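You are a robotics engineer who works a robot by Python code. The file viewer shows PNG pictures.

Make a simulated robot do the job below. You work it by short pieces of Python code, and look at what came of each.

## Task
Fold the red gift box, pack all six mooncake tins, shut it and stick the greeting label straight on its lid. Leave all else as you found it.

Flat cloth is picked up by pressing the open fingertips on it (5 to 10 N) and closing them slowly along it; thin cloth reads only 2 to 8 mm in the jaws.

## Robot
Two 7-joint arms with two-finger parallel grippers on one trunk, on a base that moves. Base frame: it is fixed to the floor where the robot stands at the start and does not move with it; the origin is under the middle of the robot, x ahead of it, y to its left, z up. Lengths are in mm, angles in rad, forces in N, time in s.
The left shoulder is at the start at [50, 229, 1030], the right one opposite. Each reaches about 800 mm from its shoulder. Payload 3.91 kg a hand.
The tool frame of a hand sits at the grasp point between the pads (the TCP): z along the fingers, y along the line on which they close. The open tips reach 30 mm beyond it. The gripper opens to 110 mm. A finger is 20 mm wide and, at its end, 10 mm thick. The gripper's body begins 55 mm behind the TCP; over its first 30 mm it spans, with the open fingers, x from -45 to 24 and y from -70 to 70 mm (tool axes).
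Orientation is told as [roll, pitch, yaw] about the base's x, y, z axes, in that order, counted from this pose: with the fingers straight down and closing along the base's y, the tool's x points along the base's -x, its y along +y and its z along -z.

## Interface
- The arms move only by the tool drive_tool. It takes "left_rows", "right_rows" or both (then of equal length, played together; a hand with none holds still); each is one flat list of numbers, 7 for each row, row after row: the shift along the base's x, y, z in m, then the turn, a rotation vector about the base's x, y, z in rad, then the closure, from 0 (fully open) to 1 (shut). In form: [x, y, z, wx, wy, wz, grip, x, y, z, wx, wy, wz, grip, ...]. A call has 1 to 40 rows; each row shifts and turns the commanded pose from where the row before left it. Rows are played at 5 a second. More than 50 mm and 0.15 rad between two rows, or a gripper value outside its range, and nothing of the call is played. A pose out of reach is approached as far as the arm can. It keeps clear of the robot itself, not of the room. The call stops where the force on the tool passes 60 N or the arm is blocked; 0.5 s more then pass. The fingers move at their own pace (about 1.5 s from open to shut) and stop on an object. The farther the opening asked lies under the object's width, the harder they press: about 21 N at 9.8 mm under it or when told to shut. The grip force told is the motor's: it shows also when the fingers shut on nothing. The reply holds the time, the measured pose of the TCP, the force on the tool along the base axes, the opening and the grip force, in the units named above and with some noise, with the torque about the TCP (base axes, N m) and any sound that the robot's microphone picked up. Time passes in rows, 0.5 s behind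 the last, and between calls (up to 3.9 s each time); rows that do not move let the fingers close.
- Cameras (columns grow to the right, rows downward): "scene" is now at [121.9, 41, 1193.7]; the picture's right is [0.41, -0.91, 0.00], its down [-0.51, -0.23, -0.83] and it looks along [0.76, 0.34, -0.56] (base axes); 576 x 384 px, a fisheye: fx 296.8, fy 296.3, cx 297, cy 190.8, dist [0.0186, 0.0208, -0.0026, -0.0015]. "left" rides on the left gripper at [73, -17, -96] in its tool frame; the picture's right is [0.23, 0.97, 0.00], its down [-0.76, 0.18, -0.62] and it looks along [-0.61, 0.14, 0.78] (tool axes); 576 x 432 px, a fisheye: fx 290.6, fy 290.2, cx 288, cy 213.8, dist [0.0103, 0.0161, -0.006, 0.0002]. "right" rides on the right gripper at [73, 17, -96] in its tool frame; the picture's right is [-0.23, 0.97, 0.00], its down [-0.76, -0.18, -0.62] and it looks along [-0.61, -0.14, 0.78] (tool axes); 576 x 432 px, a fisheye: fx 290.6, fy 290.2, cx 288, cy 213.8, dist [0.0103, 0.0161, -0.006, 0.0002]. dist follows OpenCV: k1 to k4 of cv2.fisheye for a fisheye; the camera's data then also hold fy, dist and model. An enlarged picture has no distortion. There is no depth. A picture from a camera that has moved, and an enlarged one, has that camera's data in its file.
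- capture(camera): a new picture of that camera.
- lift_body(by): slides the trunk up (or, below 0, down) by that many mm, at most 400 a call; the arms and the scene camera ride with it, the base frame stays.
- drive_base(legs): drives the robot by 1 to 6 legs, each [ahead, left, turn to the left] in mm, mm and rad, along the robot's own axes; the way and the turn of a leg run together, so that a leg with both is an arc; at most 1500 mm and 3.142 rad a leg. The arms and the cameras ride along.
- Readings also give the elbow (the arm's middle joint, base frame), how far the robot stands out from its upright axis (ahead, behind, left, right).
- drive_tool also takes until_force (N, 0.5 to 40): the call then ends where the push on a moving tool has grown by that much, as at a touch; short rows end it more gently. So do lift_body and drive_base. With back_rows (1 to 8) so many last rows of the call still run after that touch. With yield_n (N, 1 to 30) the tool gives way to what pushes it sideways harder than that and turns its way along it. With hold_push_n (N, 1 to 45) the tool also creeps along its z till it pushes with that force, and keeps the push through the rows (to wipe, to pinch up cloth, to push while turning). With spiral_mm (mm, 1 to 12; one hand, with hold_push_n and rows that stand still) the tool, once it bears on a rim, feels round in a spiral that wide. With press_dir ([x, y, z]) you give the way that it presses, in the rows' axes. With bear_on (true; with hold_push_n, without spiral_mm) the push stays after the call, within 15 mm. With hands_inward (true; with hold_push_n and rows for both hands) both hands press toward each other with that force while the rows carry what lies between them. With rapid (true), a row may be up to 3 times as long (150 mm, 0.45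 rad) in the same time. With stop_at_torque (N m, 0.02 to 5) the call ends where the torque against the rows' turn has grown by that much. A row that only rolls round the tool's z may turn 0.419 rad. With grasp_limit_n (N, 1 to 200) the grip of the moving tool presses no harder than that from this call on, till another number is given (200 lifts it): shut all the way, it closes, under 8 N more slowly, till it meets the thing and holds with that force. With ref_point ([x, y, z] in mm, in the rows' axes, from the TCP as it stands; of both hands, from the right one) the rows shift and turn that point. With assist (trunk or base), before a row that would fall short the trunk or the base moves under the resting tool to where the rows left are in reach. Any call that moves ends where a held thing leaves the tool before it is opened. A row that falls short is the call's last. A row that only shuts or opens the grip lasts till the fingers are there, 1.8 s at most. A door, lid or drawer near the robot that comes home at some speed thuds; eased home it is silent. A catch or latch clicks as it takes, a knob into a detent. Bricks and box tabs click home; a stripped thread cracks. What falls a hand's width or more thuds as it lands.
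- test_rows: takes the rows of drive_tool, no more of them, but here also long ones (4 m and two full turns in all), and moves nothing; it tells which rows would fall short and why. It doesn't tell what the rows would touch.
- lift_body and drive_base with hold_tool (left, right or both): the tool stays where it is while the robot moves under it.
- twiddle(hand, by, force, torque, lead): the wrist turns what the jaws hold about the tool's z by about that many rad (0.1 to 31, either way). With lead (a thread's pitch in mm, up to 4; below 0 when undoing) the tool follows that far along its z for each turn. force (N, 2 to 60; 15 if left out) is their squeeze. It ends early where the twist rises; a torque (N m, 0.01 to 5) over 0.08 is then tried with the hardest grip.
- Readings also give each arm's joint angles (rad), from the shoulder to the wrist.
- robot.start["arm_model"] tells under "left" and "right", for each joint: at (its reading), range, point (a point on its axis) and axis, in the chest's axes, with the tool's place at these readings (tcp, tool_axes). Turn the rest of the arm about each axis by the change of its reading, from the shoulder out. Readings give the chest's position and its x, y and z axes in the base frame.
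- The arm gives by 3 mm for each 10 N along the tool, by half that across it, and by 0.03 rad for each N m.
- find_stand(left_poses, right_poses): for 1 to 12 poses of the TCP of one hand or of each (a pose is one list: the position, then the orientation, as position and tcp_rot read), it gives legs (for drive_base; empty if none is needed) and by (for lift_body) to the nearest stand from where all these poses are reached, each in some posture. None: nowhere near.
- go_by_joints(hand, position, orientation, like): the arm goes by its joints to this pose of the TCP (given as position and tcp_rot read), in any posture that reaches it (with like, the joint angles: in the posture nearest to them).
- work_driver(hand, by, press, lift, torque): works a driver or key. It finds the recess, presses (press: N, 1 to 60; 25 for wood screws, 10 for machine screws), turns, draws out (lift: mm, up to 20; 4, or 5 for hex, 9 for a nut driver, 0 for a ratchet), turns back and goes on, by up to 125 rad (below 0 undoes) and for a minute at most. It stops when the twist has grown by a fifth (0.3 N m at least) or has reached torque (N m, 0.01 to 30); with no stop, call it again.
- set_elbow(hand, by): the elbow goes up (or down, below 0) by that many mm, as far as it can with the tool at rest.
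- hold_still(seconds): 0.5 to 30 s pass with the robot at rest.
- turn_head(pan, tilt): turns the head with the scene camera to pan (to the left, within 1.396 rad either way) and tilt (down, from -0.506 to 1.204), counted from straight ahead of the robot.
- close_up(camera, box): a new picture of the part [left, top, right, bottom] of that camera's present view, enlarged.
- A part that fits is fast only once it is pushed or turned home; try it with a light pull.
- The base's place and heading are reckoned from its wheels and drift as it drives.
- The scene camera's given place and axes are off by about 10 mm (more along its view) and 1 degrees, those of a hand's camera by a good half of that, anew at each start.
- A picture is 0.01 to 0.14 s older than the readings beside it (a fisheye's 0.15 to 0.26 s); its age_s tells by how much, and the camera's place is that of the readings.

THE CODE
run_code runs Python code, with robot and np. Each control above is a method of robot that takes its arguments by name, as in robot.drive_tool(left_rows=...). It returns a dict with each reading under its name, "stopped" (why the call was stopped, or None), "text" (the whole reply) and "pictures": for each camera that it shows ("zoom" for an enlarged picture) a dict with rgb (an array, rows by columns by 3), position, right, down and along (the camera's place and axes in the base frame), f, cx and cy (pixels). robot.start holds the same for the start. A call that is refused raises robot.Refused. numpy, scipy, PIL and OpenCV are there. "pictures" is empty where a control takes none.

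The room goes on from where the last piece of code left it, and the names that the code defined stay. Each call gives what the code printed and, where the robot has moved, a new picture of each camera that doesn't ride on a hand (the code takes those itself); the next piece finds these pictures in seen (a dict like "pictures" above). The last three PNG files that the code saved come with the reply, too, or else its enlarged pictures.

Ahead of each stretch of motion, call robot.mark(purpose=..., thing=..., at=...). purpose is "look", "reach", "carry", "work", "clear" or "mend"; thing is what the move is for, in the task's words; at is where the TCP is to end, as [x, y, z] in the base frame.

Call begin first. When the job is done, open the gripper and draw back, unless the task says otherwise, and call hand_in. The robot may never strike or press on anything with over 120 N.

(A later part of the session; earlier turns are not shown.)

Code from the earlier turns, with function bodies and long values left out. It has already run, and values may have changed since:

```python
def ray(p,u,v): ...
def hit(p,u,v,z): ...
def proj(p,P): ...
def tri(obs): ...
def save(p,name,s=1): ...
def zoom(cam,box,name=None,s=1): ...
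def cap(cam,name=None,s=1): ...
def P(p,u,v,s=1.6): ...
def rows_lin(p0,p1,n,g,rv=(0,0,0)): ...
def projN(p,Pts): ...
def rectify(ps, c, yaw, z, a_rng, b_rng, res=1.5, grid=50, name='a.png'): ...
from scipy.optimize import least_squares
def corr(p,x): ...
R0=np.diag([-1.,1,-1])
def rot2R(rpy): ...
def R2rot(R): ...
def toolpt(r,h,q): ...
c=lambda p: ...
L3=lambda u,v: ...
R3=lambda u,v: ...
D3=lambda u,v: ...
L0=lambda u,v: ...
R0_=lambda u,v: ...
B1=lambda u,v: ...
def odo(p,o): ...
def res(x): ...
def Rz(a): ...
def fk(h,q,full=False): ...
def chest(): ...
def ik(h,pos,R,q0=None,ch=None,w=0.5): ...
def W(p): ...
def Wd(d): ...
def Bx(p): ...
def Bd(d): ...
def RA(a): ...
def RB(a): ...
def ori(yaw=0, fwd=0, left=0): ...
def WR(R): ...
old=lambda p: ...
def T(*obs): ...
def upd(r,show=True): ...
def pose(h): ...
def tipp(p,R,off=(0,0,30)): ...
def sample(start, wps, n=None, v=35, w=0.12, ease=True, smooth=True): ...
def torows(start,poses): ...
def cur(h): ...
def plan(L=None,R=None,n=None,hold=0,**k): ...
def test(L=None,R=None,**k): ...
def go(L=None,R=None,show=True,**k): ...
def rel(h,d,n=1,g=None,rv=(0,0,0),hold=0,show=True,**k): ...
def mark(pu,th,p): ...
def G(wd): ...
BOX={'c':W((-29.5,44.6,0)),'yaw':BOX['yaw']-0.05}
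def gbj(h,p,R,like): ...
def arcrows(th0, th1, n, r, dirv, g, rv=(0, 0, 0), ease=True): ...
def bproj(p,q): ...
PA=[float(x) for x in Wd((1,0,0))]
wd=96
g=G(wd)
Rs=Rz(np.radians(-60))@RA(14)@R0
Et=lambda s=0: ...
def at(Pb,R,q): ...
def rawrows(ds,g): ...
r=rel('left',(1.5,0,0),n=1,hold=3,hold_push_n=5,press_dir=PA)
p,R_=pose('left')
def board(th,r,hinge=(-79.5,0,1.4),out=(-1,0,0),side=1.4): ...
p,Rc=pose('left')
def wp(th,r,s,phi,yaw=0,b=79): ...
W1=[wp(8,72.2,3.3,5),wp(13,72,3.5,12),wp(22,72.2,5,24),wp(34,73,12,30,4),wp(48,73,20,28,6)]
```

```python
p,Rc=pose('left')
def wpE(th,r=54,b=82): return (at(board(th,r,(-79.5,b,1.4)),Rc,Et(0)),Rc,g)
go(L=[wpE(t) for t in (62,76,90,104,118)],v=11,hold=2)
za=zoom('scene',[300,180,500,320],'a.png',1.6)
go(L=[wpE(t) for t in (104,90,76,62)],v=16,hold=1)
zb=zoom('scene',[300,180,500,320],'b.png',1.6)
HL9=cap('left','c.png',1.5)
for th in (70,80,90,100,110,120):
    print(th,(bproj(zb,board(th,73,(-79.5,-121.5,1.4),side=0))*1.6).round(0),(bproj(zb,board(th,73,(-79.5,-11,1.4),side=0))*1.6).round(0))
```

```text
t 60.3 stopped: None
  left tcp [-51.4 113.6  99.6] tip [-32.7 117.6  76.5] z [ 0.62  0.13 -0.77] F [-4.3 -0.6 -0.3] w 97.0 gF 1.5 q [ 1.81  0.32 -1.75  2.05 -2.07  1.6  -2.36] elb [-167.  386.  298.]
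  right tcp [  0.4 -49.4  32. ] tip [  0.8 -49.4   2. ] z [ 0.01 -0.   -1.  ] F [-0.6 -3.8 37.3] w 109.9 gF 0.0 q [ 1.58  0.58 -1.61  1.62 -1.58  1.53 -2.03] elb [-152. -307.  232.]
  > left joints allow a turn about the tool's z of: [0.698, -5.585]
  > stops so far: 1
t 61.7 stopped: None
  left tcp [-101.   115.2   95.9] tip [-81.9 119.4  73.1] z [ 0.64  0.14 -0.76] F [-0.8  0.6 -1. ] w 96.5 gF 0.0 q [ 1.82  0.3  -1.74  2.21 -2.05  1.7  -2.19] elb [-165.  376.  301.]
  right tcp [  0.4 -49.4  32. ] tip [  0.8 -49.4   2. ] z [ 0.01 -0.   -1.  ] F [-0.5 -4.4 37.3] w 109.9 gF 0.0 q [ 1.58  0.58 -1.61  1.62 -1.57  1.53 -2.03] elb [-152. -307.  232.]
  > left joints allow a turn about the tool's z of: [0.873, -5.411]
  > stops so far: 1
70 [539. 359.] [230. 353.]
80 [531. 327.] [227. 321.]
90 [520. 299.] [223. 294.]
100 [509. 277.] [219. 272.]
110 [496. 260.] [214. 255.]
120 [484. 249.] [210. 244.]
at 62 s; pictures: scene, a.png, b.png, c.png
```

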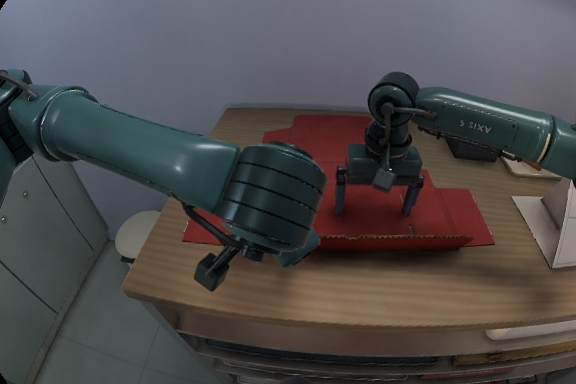

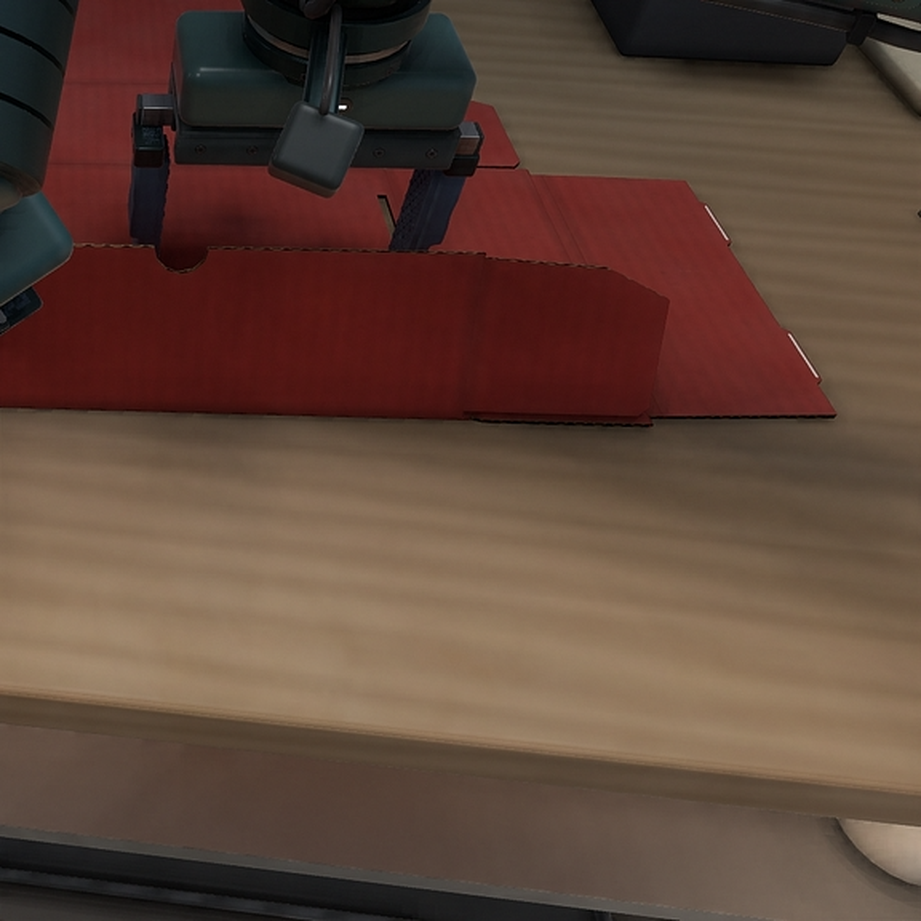

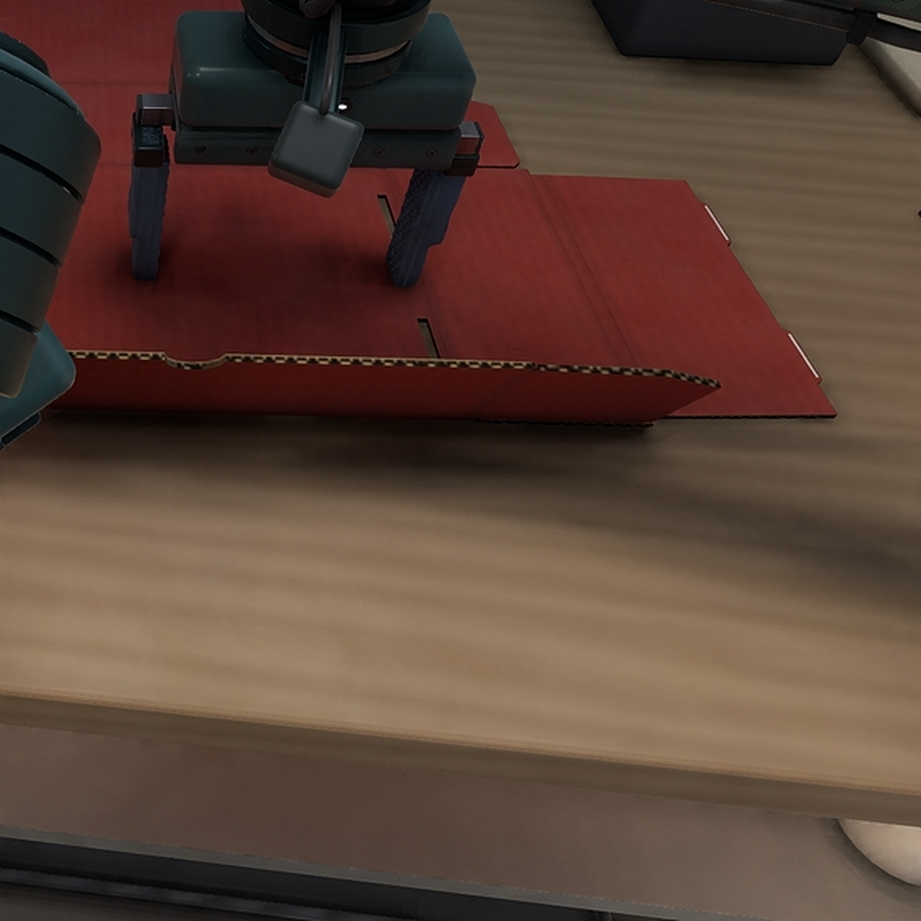

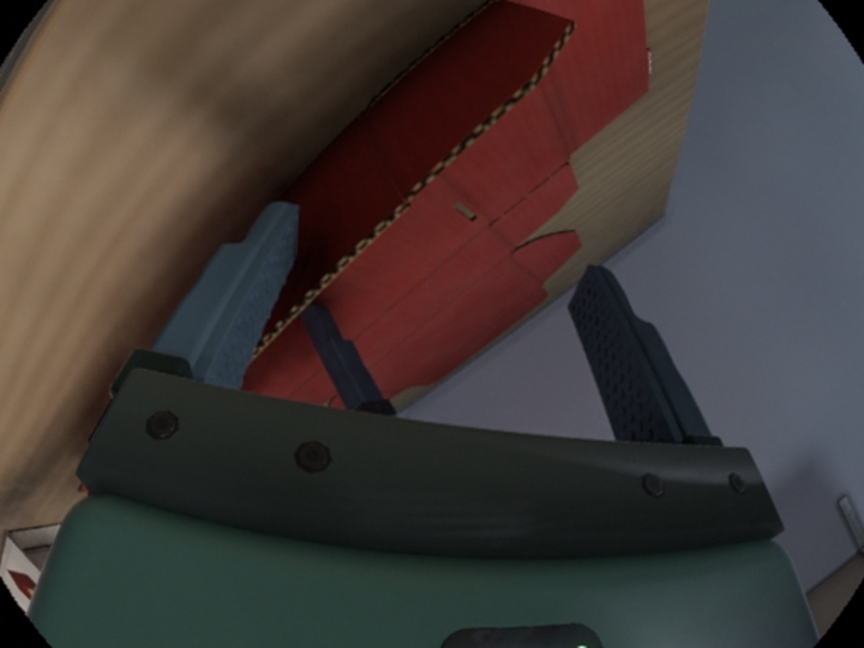

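```python
go(L=[wpE(45)],n=1,hold=2)
zb=zoom('scene',[300,180,500,320],'b.png',1.6)
for th in (45,50,55,60,65,70):
    print(th,(bproj(zb,board(th,73,(-79.5,-121.5,1.4),side=0))*1.6).round(0),(bproj(zb,board(th,73,(-79.5,-11,1.4),side=0))*1.6).round(0))
```

```text
t 62.3 stopped: None
  left tcp [-112.7  112.8   87.5] tip [-93.7 117.   64.7] z [ 0.63  0.14 -0.76] F [ 0.1 -0.5  0.2] w 96.4 gF 0.1 q [ 1.8   0.28 -1.75  2.24 -2.06  1.72 -2.14] elb [-164.  372.  295.]
  right tcp [  0.4 -49.4  32. ] tip [  0.8 -49.4   2. ] z [ 0.01 -0.   -1.  ] F [-1.5 -4.7 38.1] w 109.9 gF 0.1 q [ 1.58  0.58 -1.61  1.62 -1.57  1.53 -2.03] elb [-152. -307.  232.]
  > left joints allow a turn about the tool's z of: [1.047, -5.236]
  > stops so far: 1
45 [549. 449.] [233. 442.]
50 [548. 431.] [233. 423.]
55 [547. 412.] [233. 405.]
60 [545. 394.] [232. 387.]
65 [542. 376.] [231. 370.]
70 [539. 359.] [230. 353.]
at 62 s; pictures: scene, b.png
```

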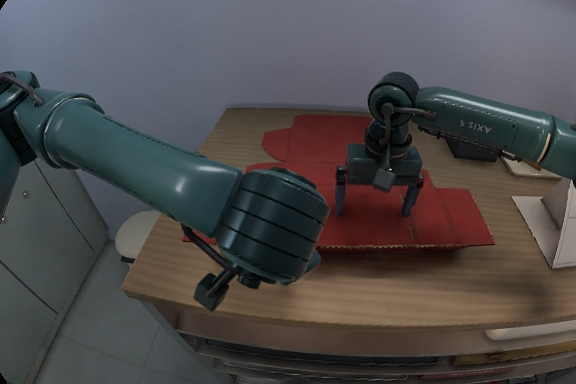

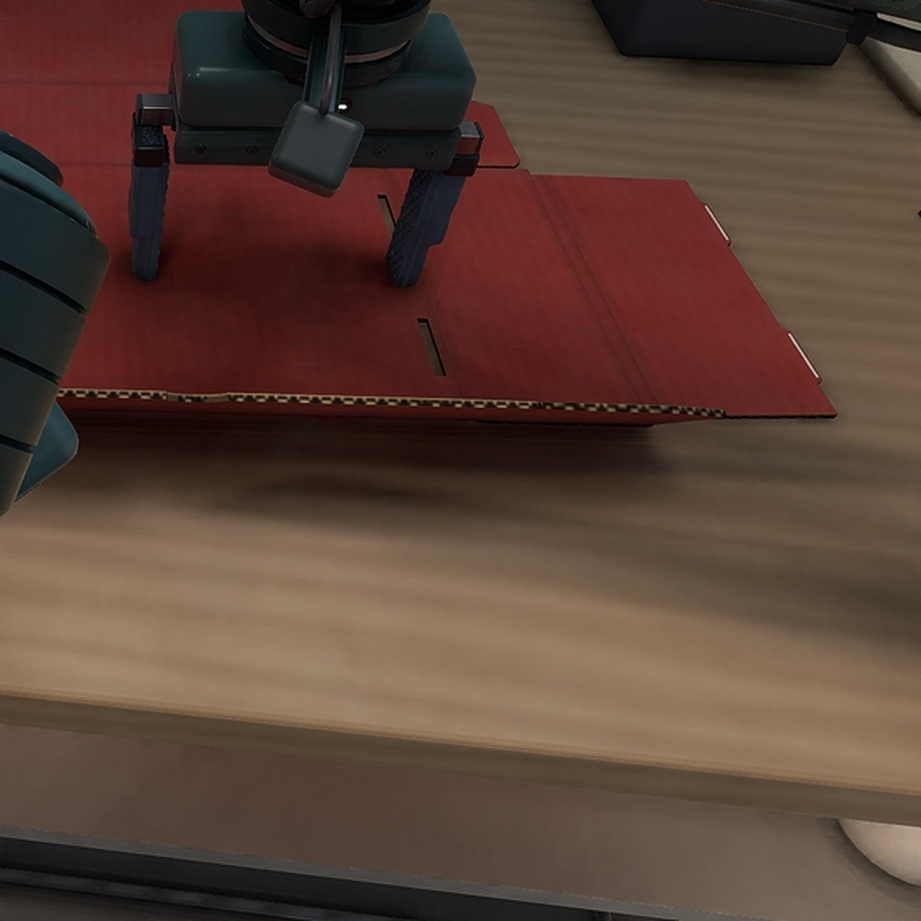

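```python
def touch(th,r,R,cs,hinge,out):
    # TCP such that the deepest of the tool points cs lies on the panel's outer face at radius r
    t=np.radians(th);o=np.array(out,float);z=np.array([0,0,1.])
    nin=-(o*np.sin(t)-z*np.cos(t))
    cw=np.array(cs)@R.T;d=cw@nin
    wgt=np.exp((d-d.max())/1.5);q=(wgt[:,None]*cw).sum(0)/wgt.sum();q=q+nin*(d.max()-q@nin)
    return board(th,r,hinge,out)-q
cs=[[x,y,30] for x in(-10,10) for y in(-wd/2,-wd/2-10)]
W2=[]
for th,ph in[(65,0),(85,4),(105,9),(125,14),(143,18),(158,20)]:
    R=RB(ph)@Rc;W2.append((touch(th,55,R,cs,(-79.5,88+ph*0.6,1.4),(-1,0,0)),R,g))
print([w[0].round(0) for w in W2]);test(L=W2,v=14);
go(L=W2,v=14,hold=4)
za=zoom('scene',[300,180,500,320],'a.png',1.6)
Wb=[W2[i] for i in (4,3,2,1,0)]
go(L=Wb,v=22,hold=2)
zb=zoom('scene',[300,180,500,320],'b.png',1.6)
for th in (70,75,80,85,90,95,100):
    print(th,(bproj(zb,board(th,73,(-79.5,-121.5,1.4),side=0))*1.6).round(0),(bproj(zb,board(th,73,(-79.5,-11,1.4),side=0))*1.6).round(0))
```

```text
[array([-100.,  119.,   99.]), array([-79., 122., 104.]), array([-55., 125., 102.]), array([-33., 128.,  94.]), array([-16., 131.,  82.]), array([ -3., 132.,  70.])]
11 rows: every row is in reach
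t 65.4 stopped: None
  left tcp [ -9.2 129.1  74.2] tip [-1.000e-01  1.327e+02  4.590e+01] z [ 0.3   0.12 -0.94] F [-13.4  -0.2  10.3] w 98.2 gF 3.6 q [ 1.73  0.34 -1.69  1.7  -1.76  1.53 -2.77] elb [-162.  385.  274.]
  right tcp [  0.5 -49.2  32. ] tip [  1.1 -49.2   2. ] z [ 0.02  0.   -1.  ] F [ 1.  -1.6 37.6] w 109.4 gF 0.1 q [ 1.58  0.58 -1.61  1.62 -1.58  1.52 -2.03] elb [-154. -305.  232.]
  > left joints allow a turn about the tool's z of: [0.175, -5.934]
  > stops so far: 1
t 68.2 stopped: None
  left tcp [-95.8 122.   94.5] tip [-76.3 126.6  72.1] z [ 0.65  0.15 -0.75] F [0.  0.6 0.1] w 96.0 gF 0.0 q [ 1.82  0.31 -1.76  2.22 -2.08  1.7  -2.18] elb [-167.  381.  302.]
  right tcp [  0.6 -49.2  32. ] tip [  1.  -49.2   2. ] z [ 0.01 -0.   -1.  ] F [-0.1 -3.1 38.6] w 109.4 gF 0.1 q [ 1.58  0.58 -1.61  1.62 -1.58  1.53 -2.03] elb [-154. -306.  231.]
  > left joints allow a turn about the tool's z of: [0.873, -5.411]
  > stops so far: 1
70 [539. 359.] [230. 353.]
75 [535. 343.] [229. 337.]
80 [531. 327.] [227. 321.]
85 [526. 313.] [226. 307.]
90 [521. 299.] [224. 294.]
95 [515. 287.] [222. 282.]
100 [509. 277.] [219. 272.]
at 68 s; pictures: scene, a.png, b.png
```

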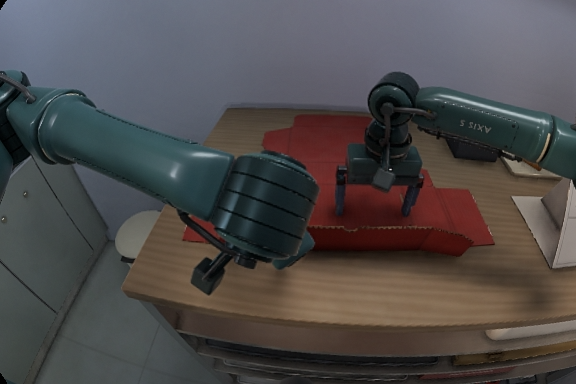

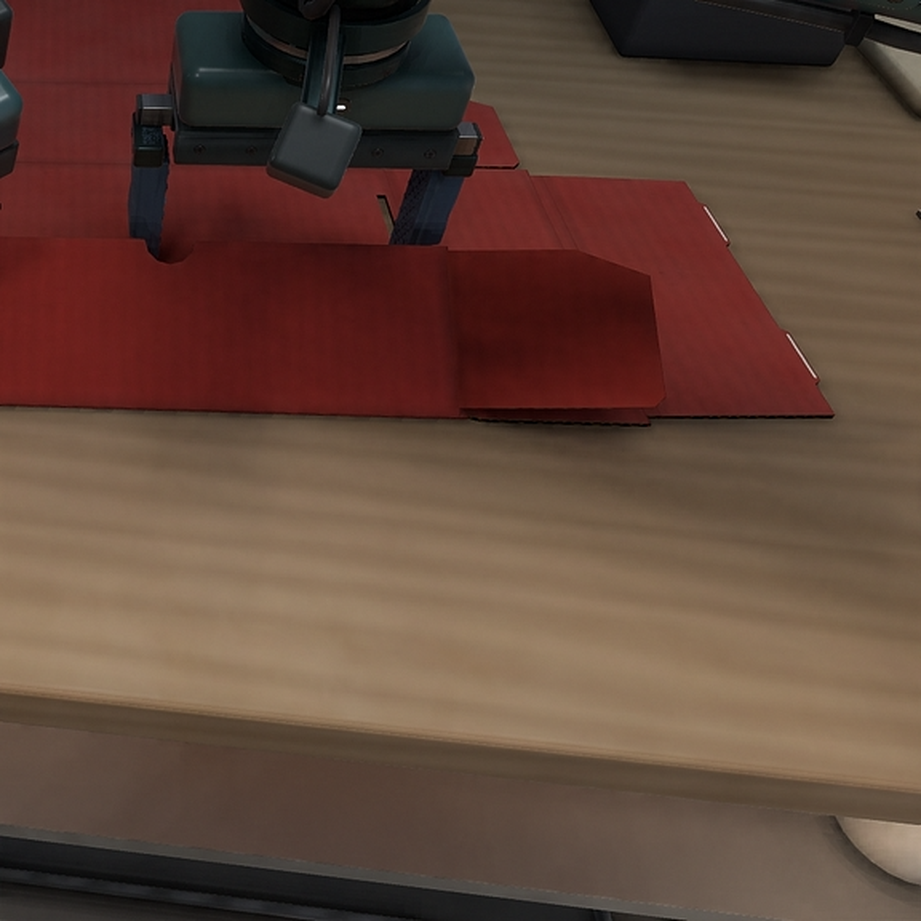

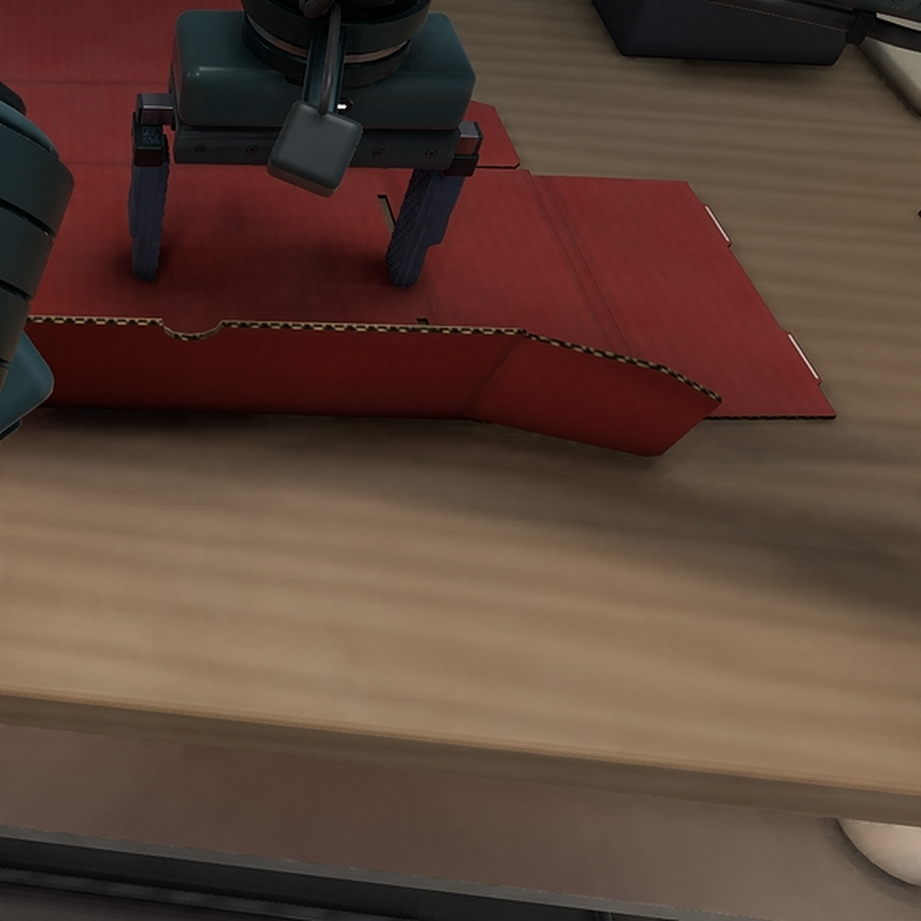

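```python
def earpt(th,e,u,v,side=-1,front=True):
    # u along the ear from its crease, v up the wall; e: fold of the ear inward (deg)
    t=np.radians(th);s_=-1 if front else 1
    up=np.array([s_*np.cos(t),0,np.sin(t)]);nin=np.array([-s_*np.sin(t),0,np.cos(t)])
    e=np.radians(e)
    return np.array([s_*79.5,side*121.5,1.4])+v*up+u*(np.cos(e)*np.array([0,side,0])+np.sin(e)*nin)
def fitear(p,obs,s=1.6,side=-1,front=True,x0=(90,0)):
    f=lambda x:np.concatenate([bproj(p,earpt(x[0],x[1],u,v,side,front))*s-np.array(px) for (u,v),px in obs])
    o=least_squares(f,x0);return o.x.round(1),o.fun.round(0)
print(fitear(za,[((0,73),(447,247)),((50,69.5),(579,251)),((75,56),(650,277)),((75,7),(665,399))],x0=(145,0)))
print(fitear(zb,[((0,73),(525,330)),((50,69.5),(664,368)),((75,56),(721,398)),((75,7),(661,455))]))
z2=zoom('scene',[385,200,485,290],'a.png',1.6)
HL10=cap('left','b.png',1.5)
HR3=cap('right','c.png',1.5)
```

```text
(array([148.2, -15.8]), array([ 3.,  0., -1., -1., -1.,  2.,  2., -0.]))
(array([ 79.7, -13.9]), array([ 6., -2., 10., -4., 10.,  0.,  7., -0.]))
at 68 s; pictures: a.png, b.png, c.png
```

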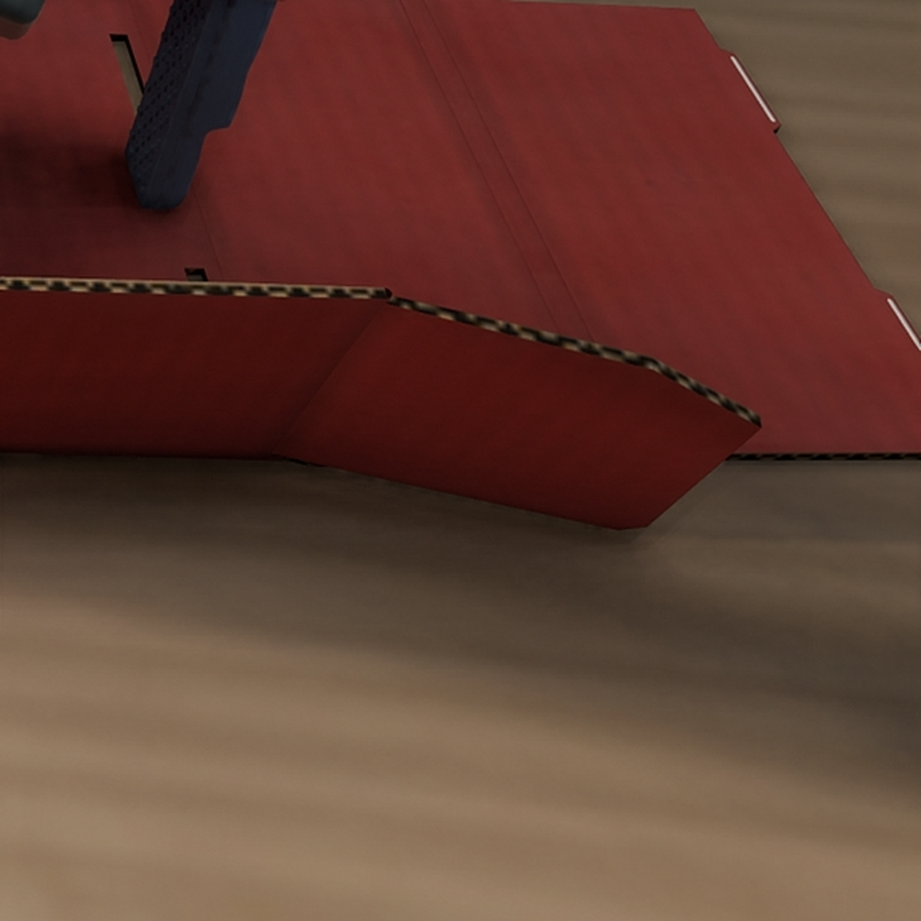

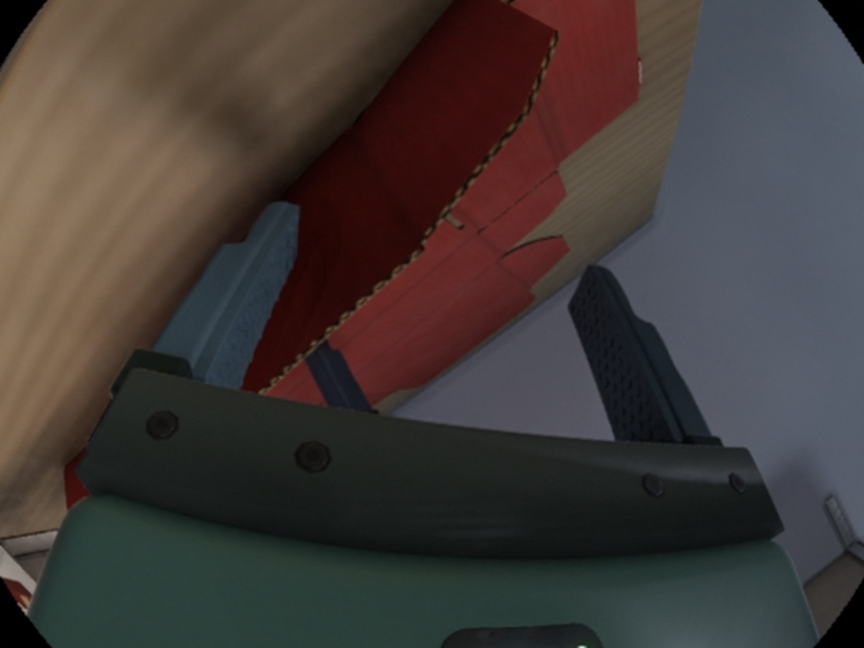

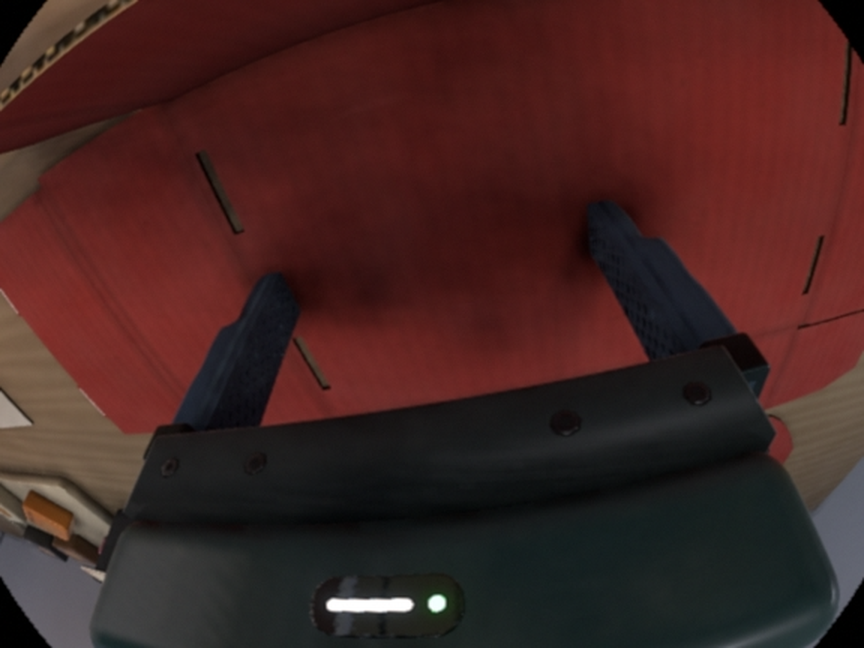

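```python
p,R_=pose('left');print(p,R_.round(2))
for fw in (10,20):
  for lf in (0,-20,20):
    for b in (70,):
        R=RB(-fw)@RA(lf)@Rz(np.radians(-90))@R0
        P_=board(90-fw,75,(-79.5,b,1.4),side=0)
        q,e=ik('left',W(P_),WR(R),w=0.05);print(fw,lf,b,q.round(2),round(e,1))
        test(L=[(P_,R,G(40))])
# table's left edge in this frame
for u,v in [(122,291),(160,213),(226,107)]: print(Bx(hit(c(seen['scene']),u,v,800.1)).round(0))
```

```text
[-95.77555596 122.04366417  94.5       ] [[-0.53  0.55  0.65]
 [ 0.8   0.58  0.15]
 [-0.3   0.6  -0.75]]
10 0 70 [ 1.91  0.22 -1.82  1.97 -1.57  1.32 -2.95] 41.5
9 rows: left hand would fall short: row 8, 9 (row 8: joint 7 at its end (1 is at the shoulder); short by 6.0 mm and 0.087 rad; another posture of the arm reaches the last pose; with assist the robot looks for a place from which the rows are in reach)
10 -20 70 [ 2.19  0.29 -2.18  2.11 -1.57  0.61 -2.95] 41.1
9 rows: left hand would fall short: row 8, 9 (row 8: joint 7 at its end (1 is at the shoulder); short by 7.0 mm and 0.105 rad; another posture of the arm reaches the last pose; with assist the robot looks for a place from which the rows are in reach)
10 20 70 [ 1.77  0.05 -1.71  1.78 -1.57  1.77 -2.95] 39.5
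10 rows: left hand would fall short: row 9, 10 (row 9: joint 7 at its end (1 is at the shoulder); short by 5.0 mm and 0.087 rad; another posture of the arm reaches the last pose; with assist the robot looks for a place from which the rows are in reach)
20 0 70 [ 2.11  0.17 -2.    2.01 -1.57  1.12 -2.95] 3.5
8 rows: every row is in reach
20 -20 70 [ 2.38  0.18 -2.35  2.14 -1.57  0.41 -2.95] 0.7
9 rows: every row is in reach
20 20 70 [ 1.93  0.02 -1.86  1.82 -1.57  1.62 -2.95] 2.1
9 rows: every row is in reach
[-181.  353.    0.]
[ -6. 347.   0.]
[443. 319.   0.]
at 68 s; pictures: scene
```

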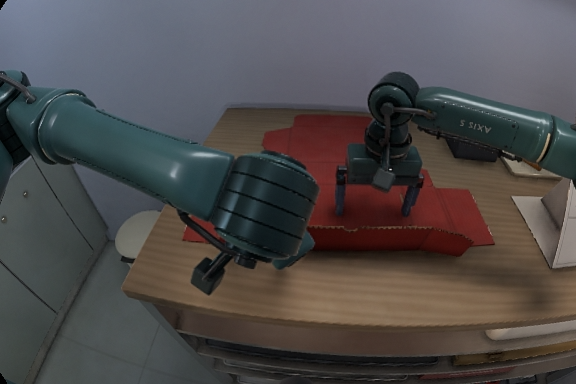

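```python
def lidpose(th,r=130,b=172,psi=15,cam=+1,gam=0):
    t=np.radians(th);er=np.array([np.cos(t),0,np.sin(t)]);nin=np.array([-np.sin(t),0,np.cos(t)]);eb=np.array([0,1.,0])
    ps=np.radians(psi)
    z=-eb*np.cos(ps)+er*np.sin(ps);x=cam*(er*np.cos(ps)+eb*np.sin(ps))
    return np.array([79.5,b,1.4])+r*er,np.stack([x,np.cross(z,x),z],1)
cp,cR=chest();chs=(cp+Wd((70,0,0)),cR)
for cam in(1,-1):
  for q0 in ([1.4,0.5,-1.4,1,-1.5,1,-1],[1.4,0.5,-1.4,1,-1.5,1,1.5],[1.0,0.4,-1.0,1,1.5,-1,-1],[1.0,0.4,-1.0,1,1.5,-1,1.5]):
    q=np.array(q0,float);print('cam',cam)
    for th in (0,30,60,90,120,148):
        P_,R=lidpose(th,cam=cam);q,e=ik('left',W(P_),WR(R),q,chs,w=0.3)
        print('  ',th,q.round(2),round(e,1),Bx(chs[0]+chs[1]@fk('left',q,True)[2][3]).round(0))
```

```text
cam 1
   0 [ 1.    0.28 -0.86  0.56 -0.64  1.21 -0.23] 0.0 [-130.  373.   77.]
   30 [ 0.93  0.36 -0.73  0.84 -0.66  1.16 -0.6 ] 0.0 [-147.  397.   65.]
   60 [ 0.81  0.42 -0.59  1.14 -0.68  1.17 -0.97] 0.0 [-173.  417.   44.]
   90 [ 0.66  0.46 -0.47  1.39 -0.73  1.23 -1.38] 0.0 [-206.  427.   19.]
   120 [ 0.51  0.47 -0.37  1.57 -0.79  1.35 -1.83] 0.0 [-242.  430.   -6.]
   148 [ 0.38  0.46 -0.32  1.64 -0.9   1.48 -2.32] 0.0 [-273.  427.  -24.]
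cam 1
   0 [ 0.95  0.23 -0.63  0.56 -0.88  1.25 -0.18] 0.0 [-133.  362.   67.]
   30 [ 0.87  0.29 -0.52  0.84 -0.87  1.23 -0.53] 0.0 [-150.  380.   51.]
   60 [ 0.76  0.33 -0.4   1.14 -0.88  1.25 -0.89] 0.0 [-175.  392.   28.]
   90 [ 0.61  0.34 -0.3   1.39 -0.9   1.33 -1.28] 0.0 [-207.  396.    1.]
   120 [ 0.46  0.34 -0.22  1.57 -0.95  1.45 -1.74] 0.0 [-243.  395.  -24.]
   148 [ 0.34  0.33 -0.18  1.64 -1.03  1.59 -2.24] 0.0 [-275.  392.  -41.]
cam 1
   0 [ 0.74  0.08 -0.03  0.94  1.57 -1.35 -2.95] 38.4 [-166.  325.   15.]
   30 [ 0.64  0.14 -0.09  1.41  1.57 -1.24 -2.95] 100.9 [-190.  342.   -4.]
   60 [ 0.69  0.56 -0.58  1.87  1.57 -0.6  -2.95] 164.7 [-212.  453.   33.]
   90 [ 1.25  0.77 -1.55  1.39  0.25  1.09 -2.  ] 0.0 [-173.  501.  157.]
   120 [ 1.15  0.86 -1.47  1.57  0.1   1.12 -2.48] 0.0 [-201.  522.  143.]
   148 [ 1.03  0.9  -1.43  1.64 -0.08  1.14 -2.95] 0.0 [-220.  530.  126.]
cam 1
   0 [ 1.13  0.08 -0.3   0.08  1.95 -1.45  2.79] 11.8 [-100.  322.  117.]
   30 [ 0.83  0.17 -0.21  0.84  1.96 -1.34  2.68] 0.0 [-151.  349.   37.]
   60 [ 0.71  0.17 -0.13  1.14  1.98 -1.39  2.34] 0.0 [-175.  350.   12.]
   90 [ 0.58  0.16 -0.06  1.39  2.   -1.49  1.95] 0.0 [-205.  347.  -15.]
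   120 [ 0.44  0.15 -0.02  1.57  2.   -1.62  1.5 ] 0.0 [-241.  342.  -38.]
   148 [ 0.32  0.14  0.01  1.64  1.95 -1.76  0.98] 0.0 [-273.  340.  -54.]
cam -1
   0 [ 0.74  0.08 -0.03  0.94 -1.57  1.35 -2.95] 38.3 [-166.  325.   15.]
   30 [ 0.64  0.14 -0.09  1.41 -1.57  1.24 -2.95] 100.8 [-190.  342.   -4.]
   60 [ 0.68  0.56 -0.58  1.87 -1.57  0.6  -2.95] 164.6 [-212.  453.   33.]
   90 [ 1.32  0.77 -1.65  1.39 -2.81 -1.1  -2.05] 0.0 [-169.  501.  169.]
   120 [ 1.38  0.85 -1.82  1.57 -2.81 -1.15 -2.66] 0.0 [-185.  521.  185.]
   148 [ 1.55  0.83 -2.02  1.6  -2.81 -1.2  -2.95] 77.5 [-177.  518.  217.]
cam -1
   0 [ 1.01  0.29 -0.94  0.56 -0.56  1.2   2.9 ] 0.0 [-129.  375.   81.]
   30 [ 0.95  0.38 -0.8   0.84 -0.58  1.15  2.52] 0.0 [-146.  402.   70.]
   60 [ 0.83  0.45 -0.66  1.14 -0.62  1.15  2.14] 0.0 [-172.  424.   51.]
   90 [ 0.69  0.49 -0.53  1.39 -0.67  1.21  1.73] 0.0 [-205.  436.   26.]
   120 [ 0.52  0.51 -0.43  1.57 -0.74  1.32  1.27] 0.0 [-241.  440.    2.]
   148 [ 0.39  0.5  -0.37  1.64 -0.85  1.44  0.79] 0.0 [-272.  438.  -17.]
cam -1
   0 [ 0.94  0.21 -0.56  0.56  2.19 -1.27 -0.16] 0.0 [-134.  358.   65.]
   30 [ 0.86  0.26 -0.45  0.84  2.2  -1.25 -0.51] 0.0 [-151.  373.   47.]
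   60 [ 0.74  0.29 -0.34  1.14  2.19 -1.28 -0.87] 0.0 [-176.  383.   23.]
   90 [ 0.6   0.3  -0.24  1.39  2.18 -1.36 -1.26] 0.0 [-207.  386.   -4.]
   120 [ 0.45  0.29 -0.17  1.57  2.15 -1.49 -1.72] 0.0 [-243.  383.  -29.]
   148 [ 0.33  0.29 -0.13  1.64  2.08 -1.63 -2.22] 0.0 [-275.  380.  -45.]
cam -1
   0 [ 0.92  0.17 -0.4   0.56  2.03 -1.31 -0.14] 0.0 [-135.  349.   60.]
   30 [ 0.84  0.2  -0.3   0.84  2.05 -1.3  -0.48] 0.0 [-151.  358.   41.]
   60 [ 0.72  0.22 -0.21  1.14  2.06 -1.34 -0.82] 0.0 [-175.  363.   15.]
   90 [ 0.59  0.22 -0.13  1.39  2.07 -1.44 -1.21] 0.0 [-206.  362.  -11.]
   120 [ 0.44  0.2  -0.07  1.57  2.06 -1.57 -1.67] 0.0 [-242.  358.  -36.]
   148 [ 0.32  0.2  -0.05  1.64  2.   -1.71 -2.18] 0.0 [-274.  355.  -52.]
at 68 s; pictures: none, as the robot has not moved
```

```python
mark('reach','red gift box front wall',(-103,75,67))
R=RB(-19)@Rz(np.radians(-90))@R0
P_=board(71,70,(-79.5,75,1.4),side=0);print(P_)
go(L=[(P_+[3,0,0],R,G(36))],n=8)
r=rel('left',(-3,0,0),n=2,g=1,hold=2)
HL11=cap('left','a.png',1.5)
```

```text
[-102.28977081   75.           67.58630029]
t 70.2 stopped: None
  left tcp [-100.4   73.    67.7] tip [-90.5  73.3  39.4] z [ 0.33  0.01 -0.94] F [ 0.1 -1.  -0.7] w 36.4 gF 0.0 q [ 1.99  0.22 -1.91  1.99 -1.62  1.24 -3.  ] elb [-176.  358.  351.]
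  right tcp [  0.6 -49.2  31.9] tip [  1.  -49.2   1.9] z [ 0.01 -0.   -1.  ] F [-0.7 -2.4 39.2] w 109.4 gF 0.0 q [ 1.58  0.58 -1.61  1.62 -1.57  1.53 -2.03] elb [-154. -306.  231.]
  > left joints allow a turn about the tool's z of: [0.0, -6.283]
  > stops so far: 1
t 71.1 stopped: None
  left tcp [-101.9   73.7   68.9] tip [-92.1  73.9  40.5] z [ 0.33  0.01 -0.95] F [ 2.6 -1.9  0.7] w 2.6 gF 20.7 q [ 1.99  0.23 -1.91  2.   -1.62  1.24 -3.  ] elb [-174.  356.  351.]
  right tcp [  0.5 -49.2  32. ] tip [  0.9 -49.2   2. ] z [ 0.01 -0.   -1.  ] F [-1.6 -2.5 40.7] w 109.4 gF 0.1 q [ 1.58  0.58 -1.61  1.62 -1.57  1.53 -2.03] elb [-154. -306.  231.]
  > left joints allow a turn about the tool's z of: [0.0, -6.109]
  > stops so far: 1
at 71 s; pictures: scene, a.png
```

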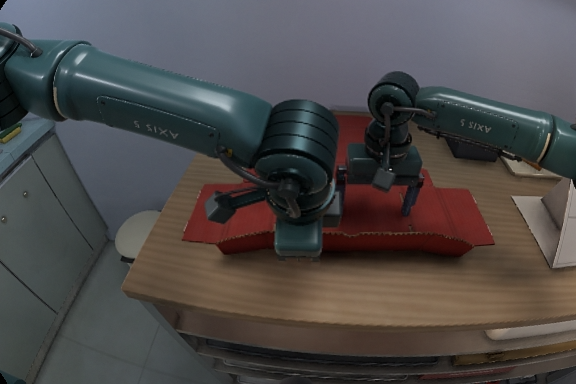

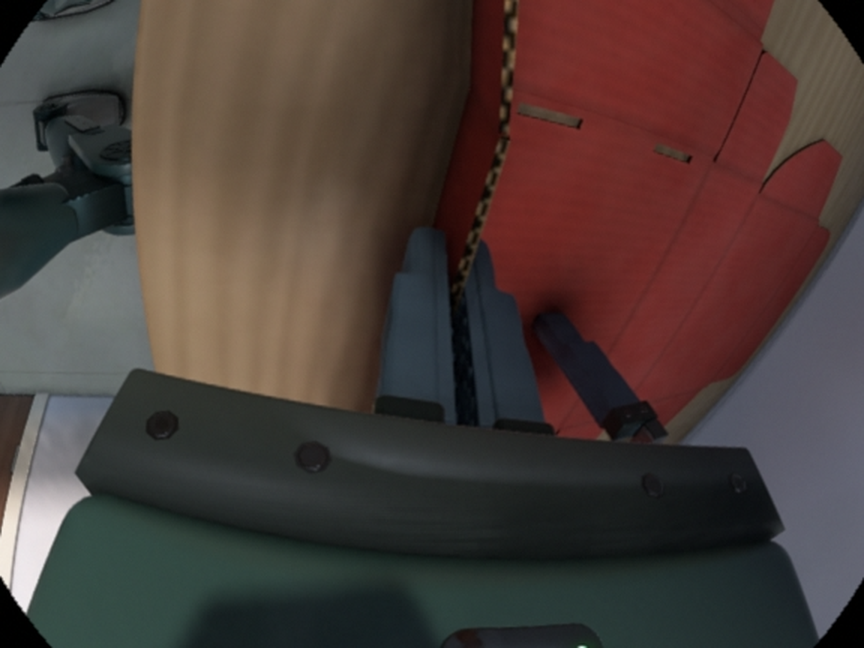

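```python
mark('carry','red gift box',(-172,272,69))
r=rel('right',(0,0,30),n=2,show=False)
pL0,RL0=pose('left')
hd=r['robot x, y, heading'][2];d=Rz(-hd)@Wd((0,198,0));print(d)
r=upd(robot.drive_base(legs=[[float(d[0]),float(d[1]),0]]))
```

```text
[  9.61772144 197.76627476   0.        ]
t 74.7 stopped: None
  left tcp [-100.2  272.5   66.9] tip [-90.4 272.9  38.5] z [ 0.33  0.01 -0.95] F [0.  1.4 2.8] w 2.6 gF 21.0 q [ 1.99  0.23 -1.91  2.   -1.62  1.24 -3.  ] elb [-176.  555.  348.]
  right tcp [-1.000e-01  1.504e+02  3.970e+01] tip [ -0.  150.5   9.7] z [ 0.  0. -1.] F [ 0.1  0.5 -0.5] w 110.0 gF 0.1 q [ 1.59  0.58 -1.6   1.63 -1.56  1.55 -2.04] elb [-152. -112.  237.]
  > stops so far: 1
at 75 s; pictures: scene
```

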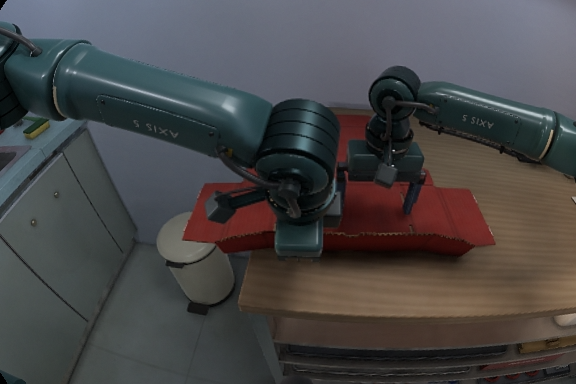

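```python
pL,RL=pose('left')
RW=ori(-90,0,30)
print(RW.round(2))
tipW=np.array([-68+5,199-232,0])
Lw=[(pL+[-68,0,0.8],RL,1)]
Rw=[(tipp((-25,70,45),ori(-40,0,12)),ori(-40,0,12),G(100)),(tipp(tipW+[0,0,18],RW),RW,G(90))]
test(L=Lw,R=Rw,w=0.14)
go(L=Lw,R=Rw,w=0.14,hold=1)
BOX['c']=W((pose('left')[0]-pL0)*[1,1,0])
S7=cap('scene')
_=rectify([c(S7),c(zoom('scene',[160,100,530,340]))],BOX['c'],BOX['yaw'],802.9,(-200,400),(-350,330),res=1.4,name='a.png')
```

```text
[[-0.    1.    0.  ]
 [ 0.87  0.    0.5 ]
 [ 0.5   0.   -0.87]]
13 rows: every row is in reach
t 78.5 stopped: None
  left tcp [-170.2  275.2   70. ] tip [-160.5  275.6   41.6] z [ 0.32  0.01 -0.95] F [ 0.4 -0.1 -0.7] w 2.6 gF 21.5 q [ 2.03  0.2  -1.86  2.21 -1.62  1.28 -2.77] elb [-182.  546.  364.]
  right tcp [-63.4 -46.6  46.2] tip [-63.5 -31.6  20.2] z [-0.    0.5  -0.87] F [-0.3 -0.   0. ] w 89.4 gF 0.1 q [ 1.42  1.38 -1.46  1.82 -1.13  1.31 -1.16] elb [-336. -267.  220.]
  > left joints allow a turn about the tool's z of: [0.175, -5.76]
  > right joints allow a turn about the tool's z of: [4.189, -1.745]
  > stops so far: 1
at 78 s; pictures: scene, a.png
```

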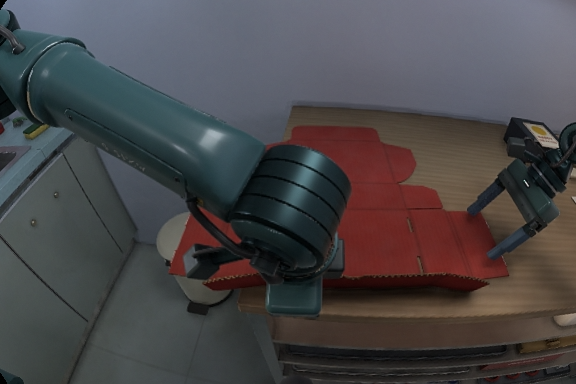

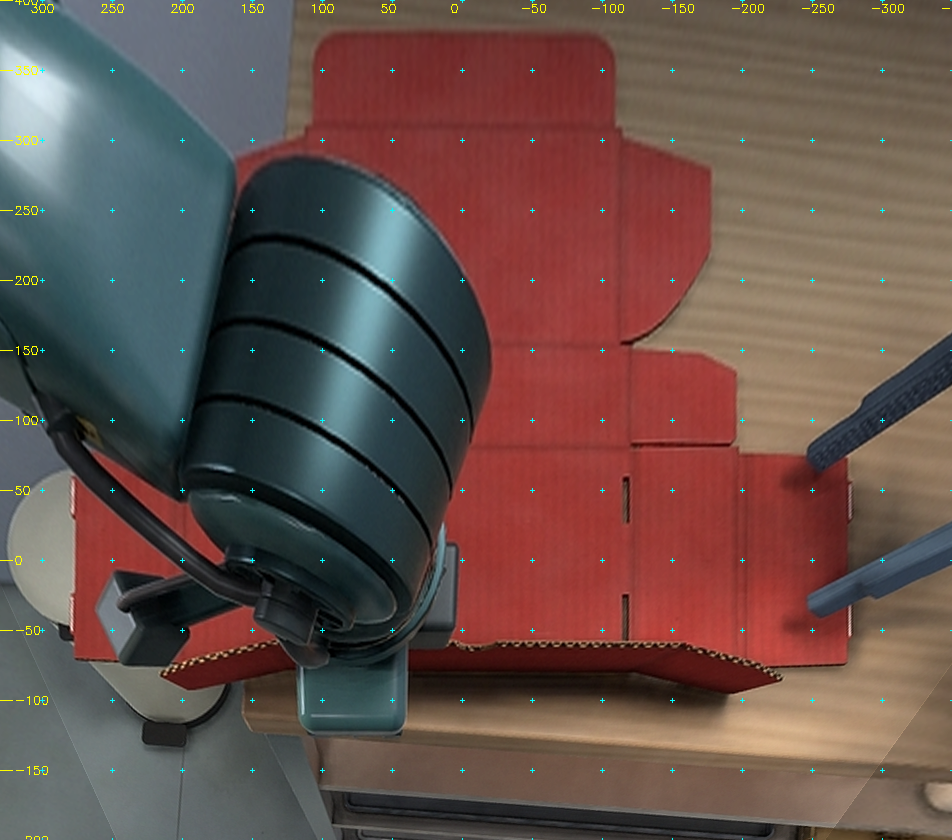

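```python
BOX['c']=W((1.2,-0.3,0))
DOWN=[0.,0.,-1.]
mark('reach','red gift box right wing',(5,-247,34))
r=rel('right',(0,0,-9),n=2,hold=4,hold_push_n=26,press_dir=DOWN,bear_on=True)
def boxpts(x,y,z,st=6):
    ax=[np.linspace(a,b,max(2,int(np.ceil((b-a)/st))+1)) for a,b in(x,y,z)]
    g_=np.stack(np.meshgrid(*ax,indexing='ij'),-1).reshape(-1,3)
    m=np.zeros(len(g_),bool)
    for i,(a,b) in enumerate((x,y,z)): m|=np.isclose(g_[:,i],a)|np.isclose(g_[:,i],b)
    return g_[m]
def handparts(h,w):
    d={}
    for s_,nm in((1,'f+'),(-1,'f-')):
        f=np.vstack([boxpts((-10,10),(w/2,w/2+10),(10,30),4),boxpts((-10,10),(w/2,w/2+14),(-45,10),5),boxpts((-12,12),(w/2,w/2+17),(-70,-45))]);f[:,1]*=s_;d[nm]=f
    d['body']=np.vstack([boxpts((-45,24),(-70,70),(-85,-55),8),boxpts((-45,35),(-66,66),(-115,-80),10)])
    t=np.linspace(0,2*np.pi,30);d['wrist']=np.array([[50*np.cos(a),50*np.sin(a),z] for a in t for z in np.arange(-245,-114,13)])
    m=-1 if h=='left' else 1
    d['cam']=np.vstack([boxpts((60,106),(m*20-24,m*20+24),(-132,-86),9),boxpts((40,70),(m*12-12,m*12+12),(-135,-110),10)])
    return d
from scipy.spatial import cKDTree
from matplotlib.path import Path as MPath
```

```text
t 79.8 stopped: None
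  left tcp [-102.9   73.8   70.3] tip [-93.1  74.1  42. ] z [ 0.33  0.01 -0.94] F [ 1.3 -2.1  0.7] w 2.6 gF 21.4 q [ 2.03  0.2  -1.86  2.21 -1.63  1.28 -2.77] elb [-113.  346.  362.]
  right tcp [   3.1 -248.8   33.1] tip [   3.  -233.5    7.3] z [-0.    0.51 -0.86] F [-4.3 -1.1 25.4] w 89.4 gF 0.0 q [ 1.38  1.38 -1.47  1.8  -1.13  1.28 -1.18] elb [-269. -463.  219.]
  > right joints allow a turn about the tool's z of: [4.189, -1.745]
  > stops so far: 1
Traceback (most recent call last):
  File "code49", line 21, in <module>
    from matplotlib.path import Path as MPath
ModuleNotFoundError: No module named 'matplotlib'
at 80 s; pictures: scene
```

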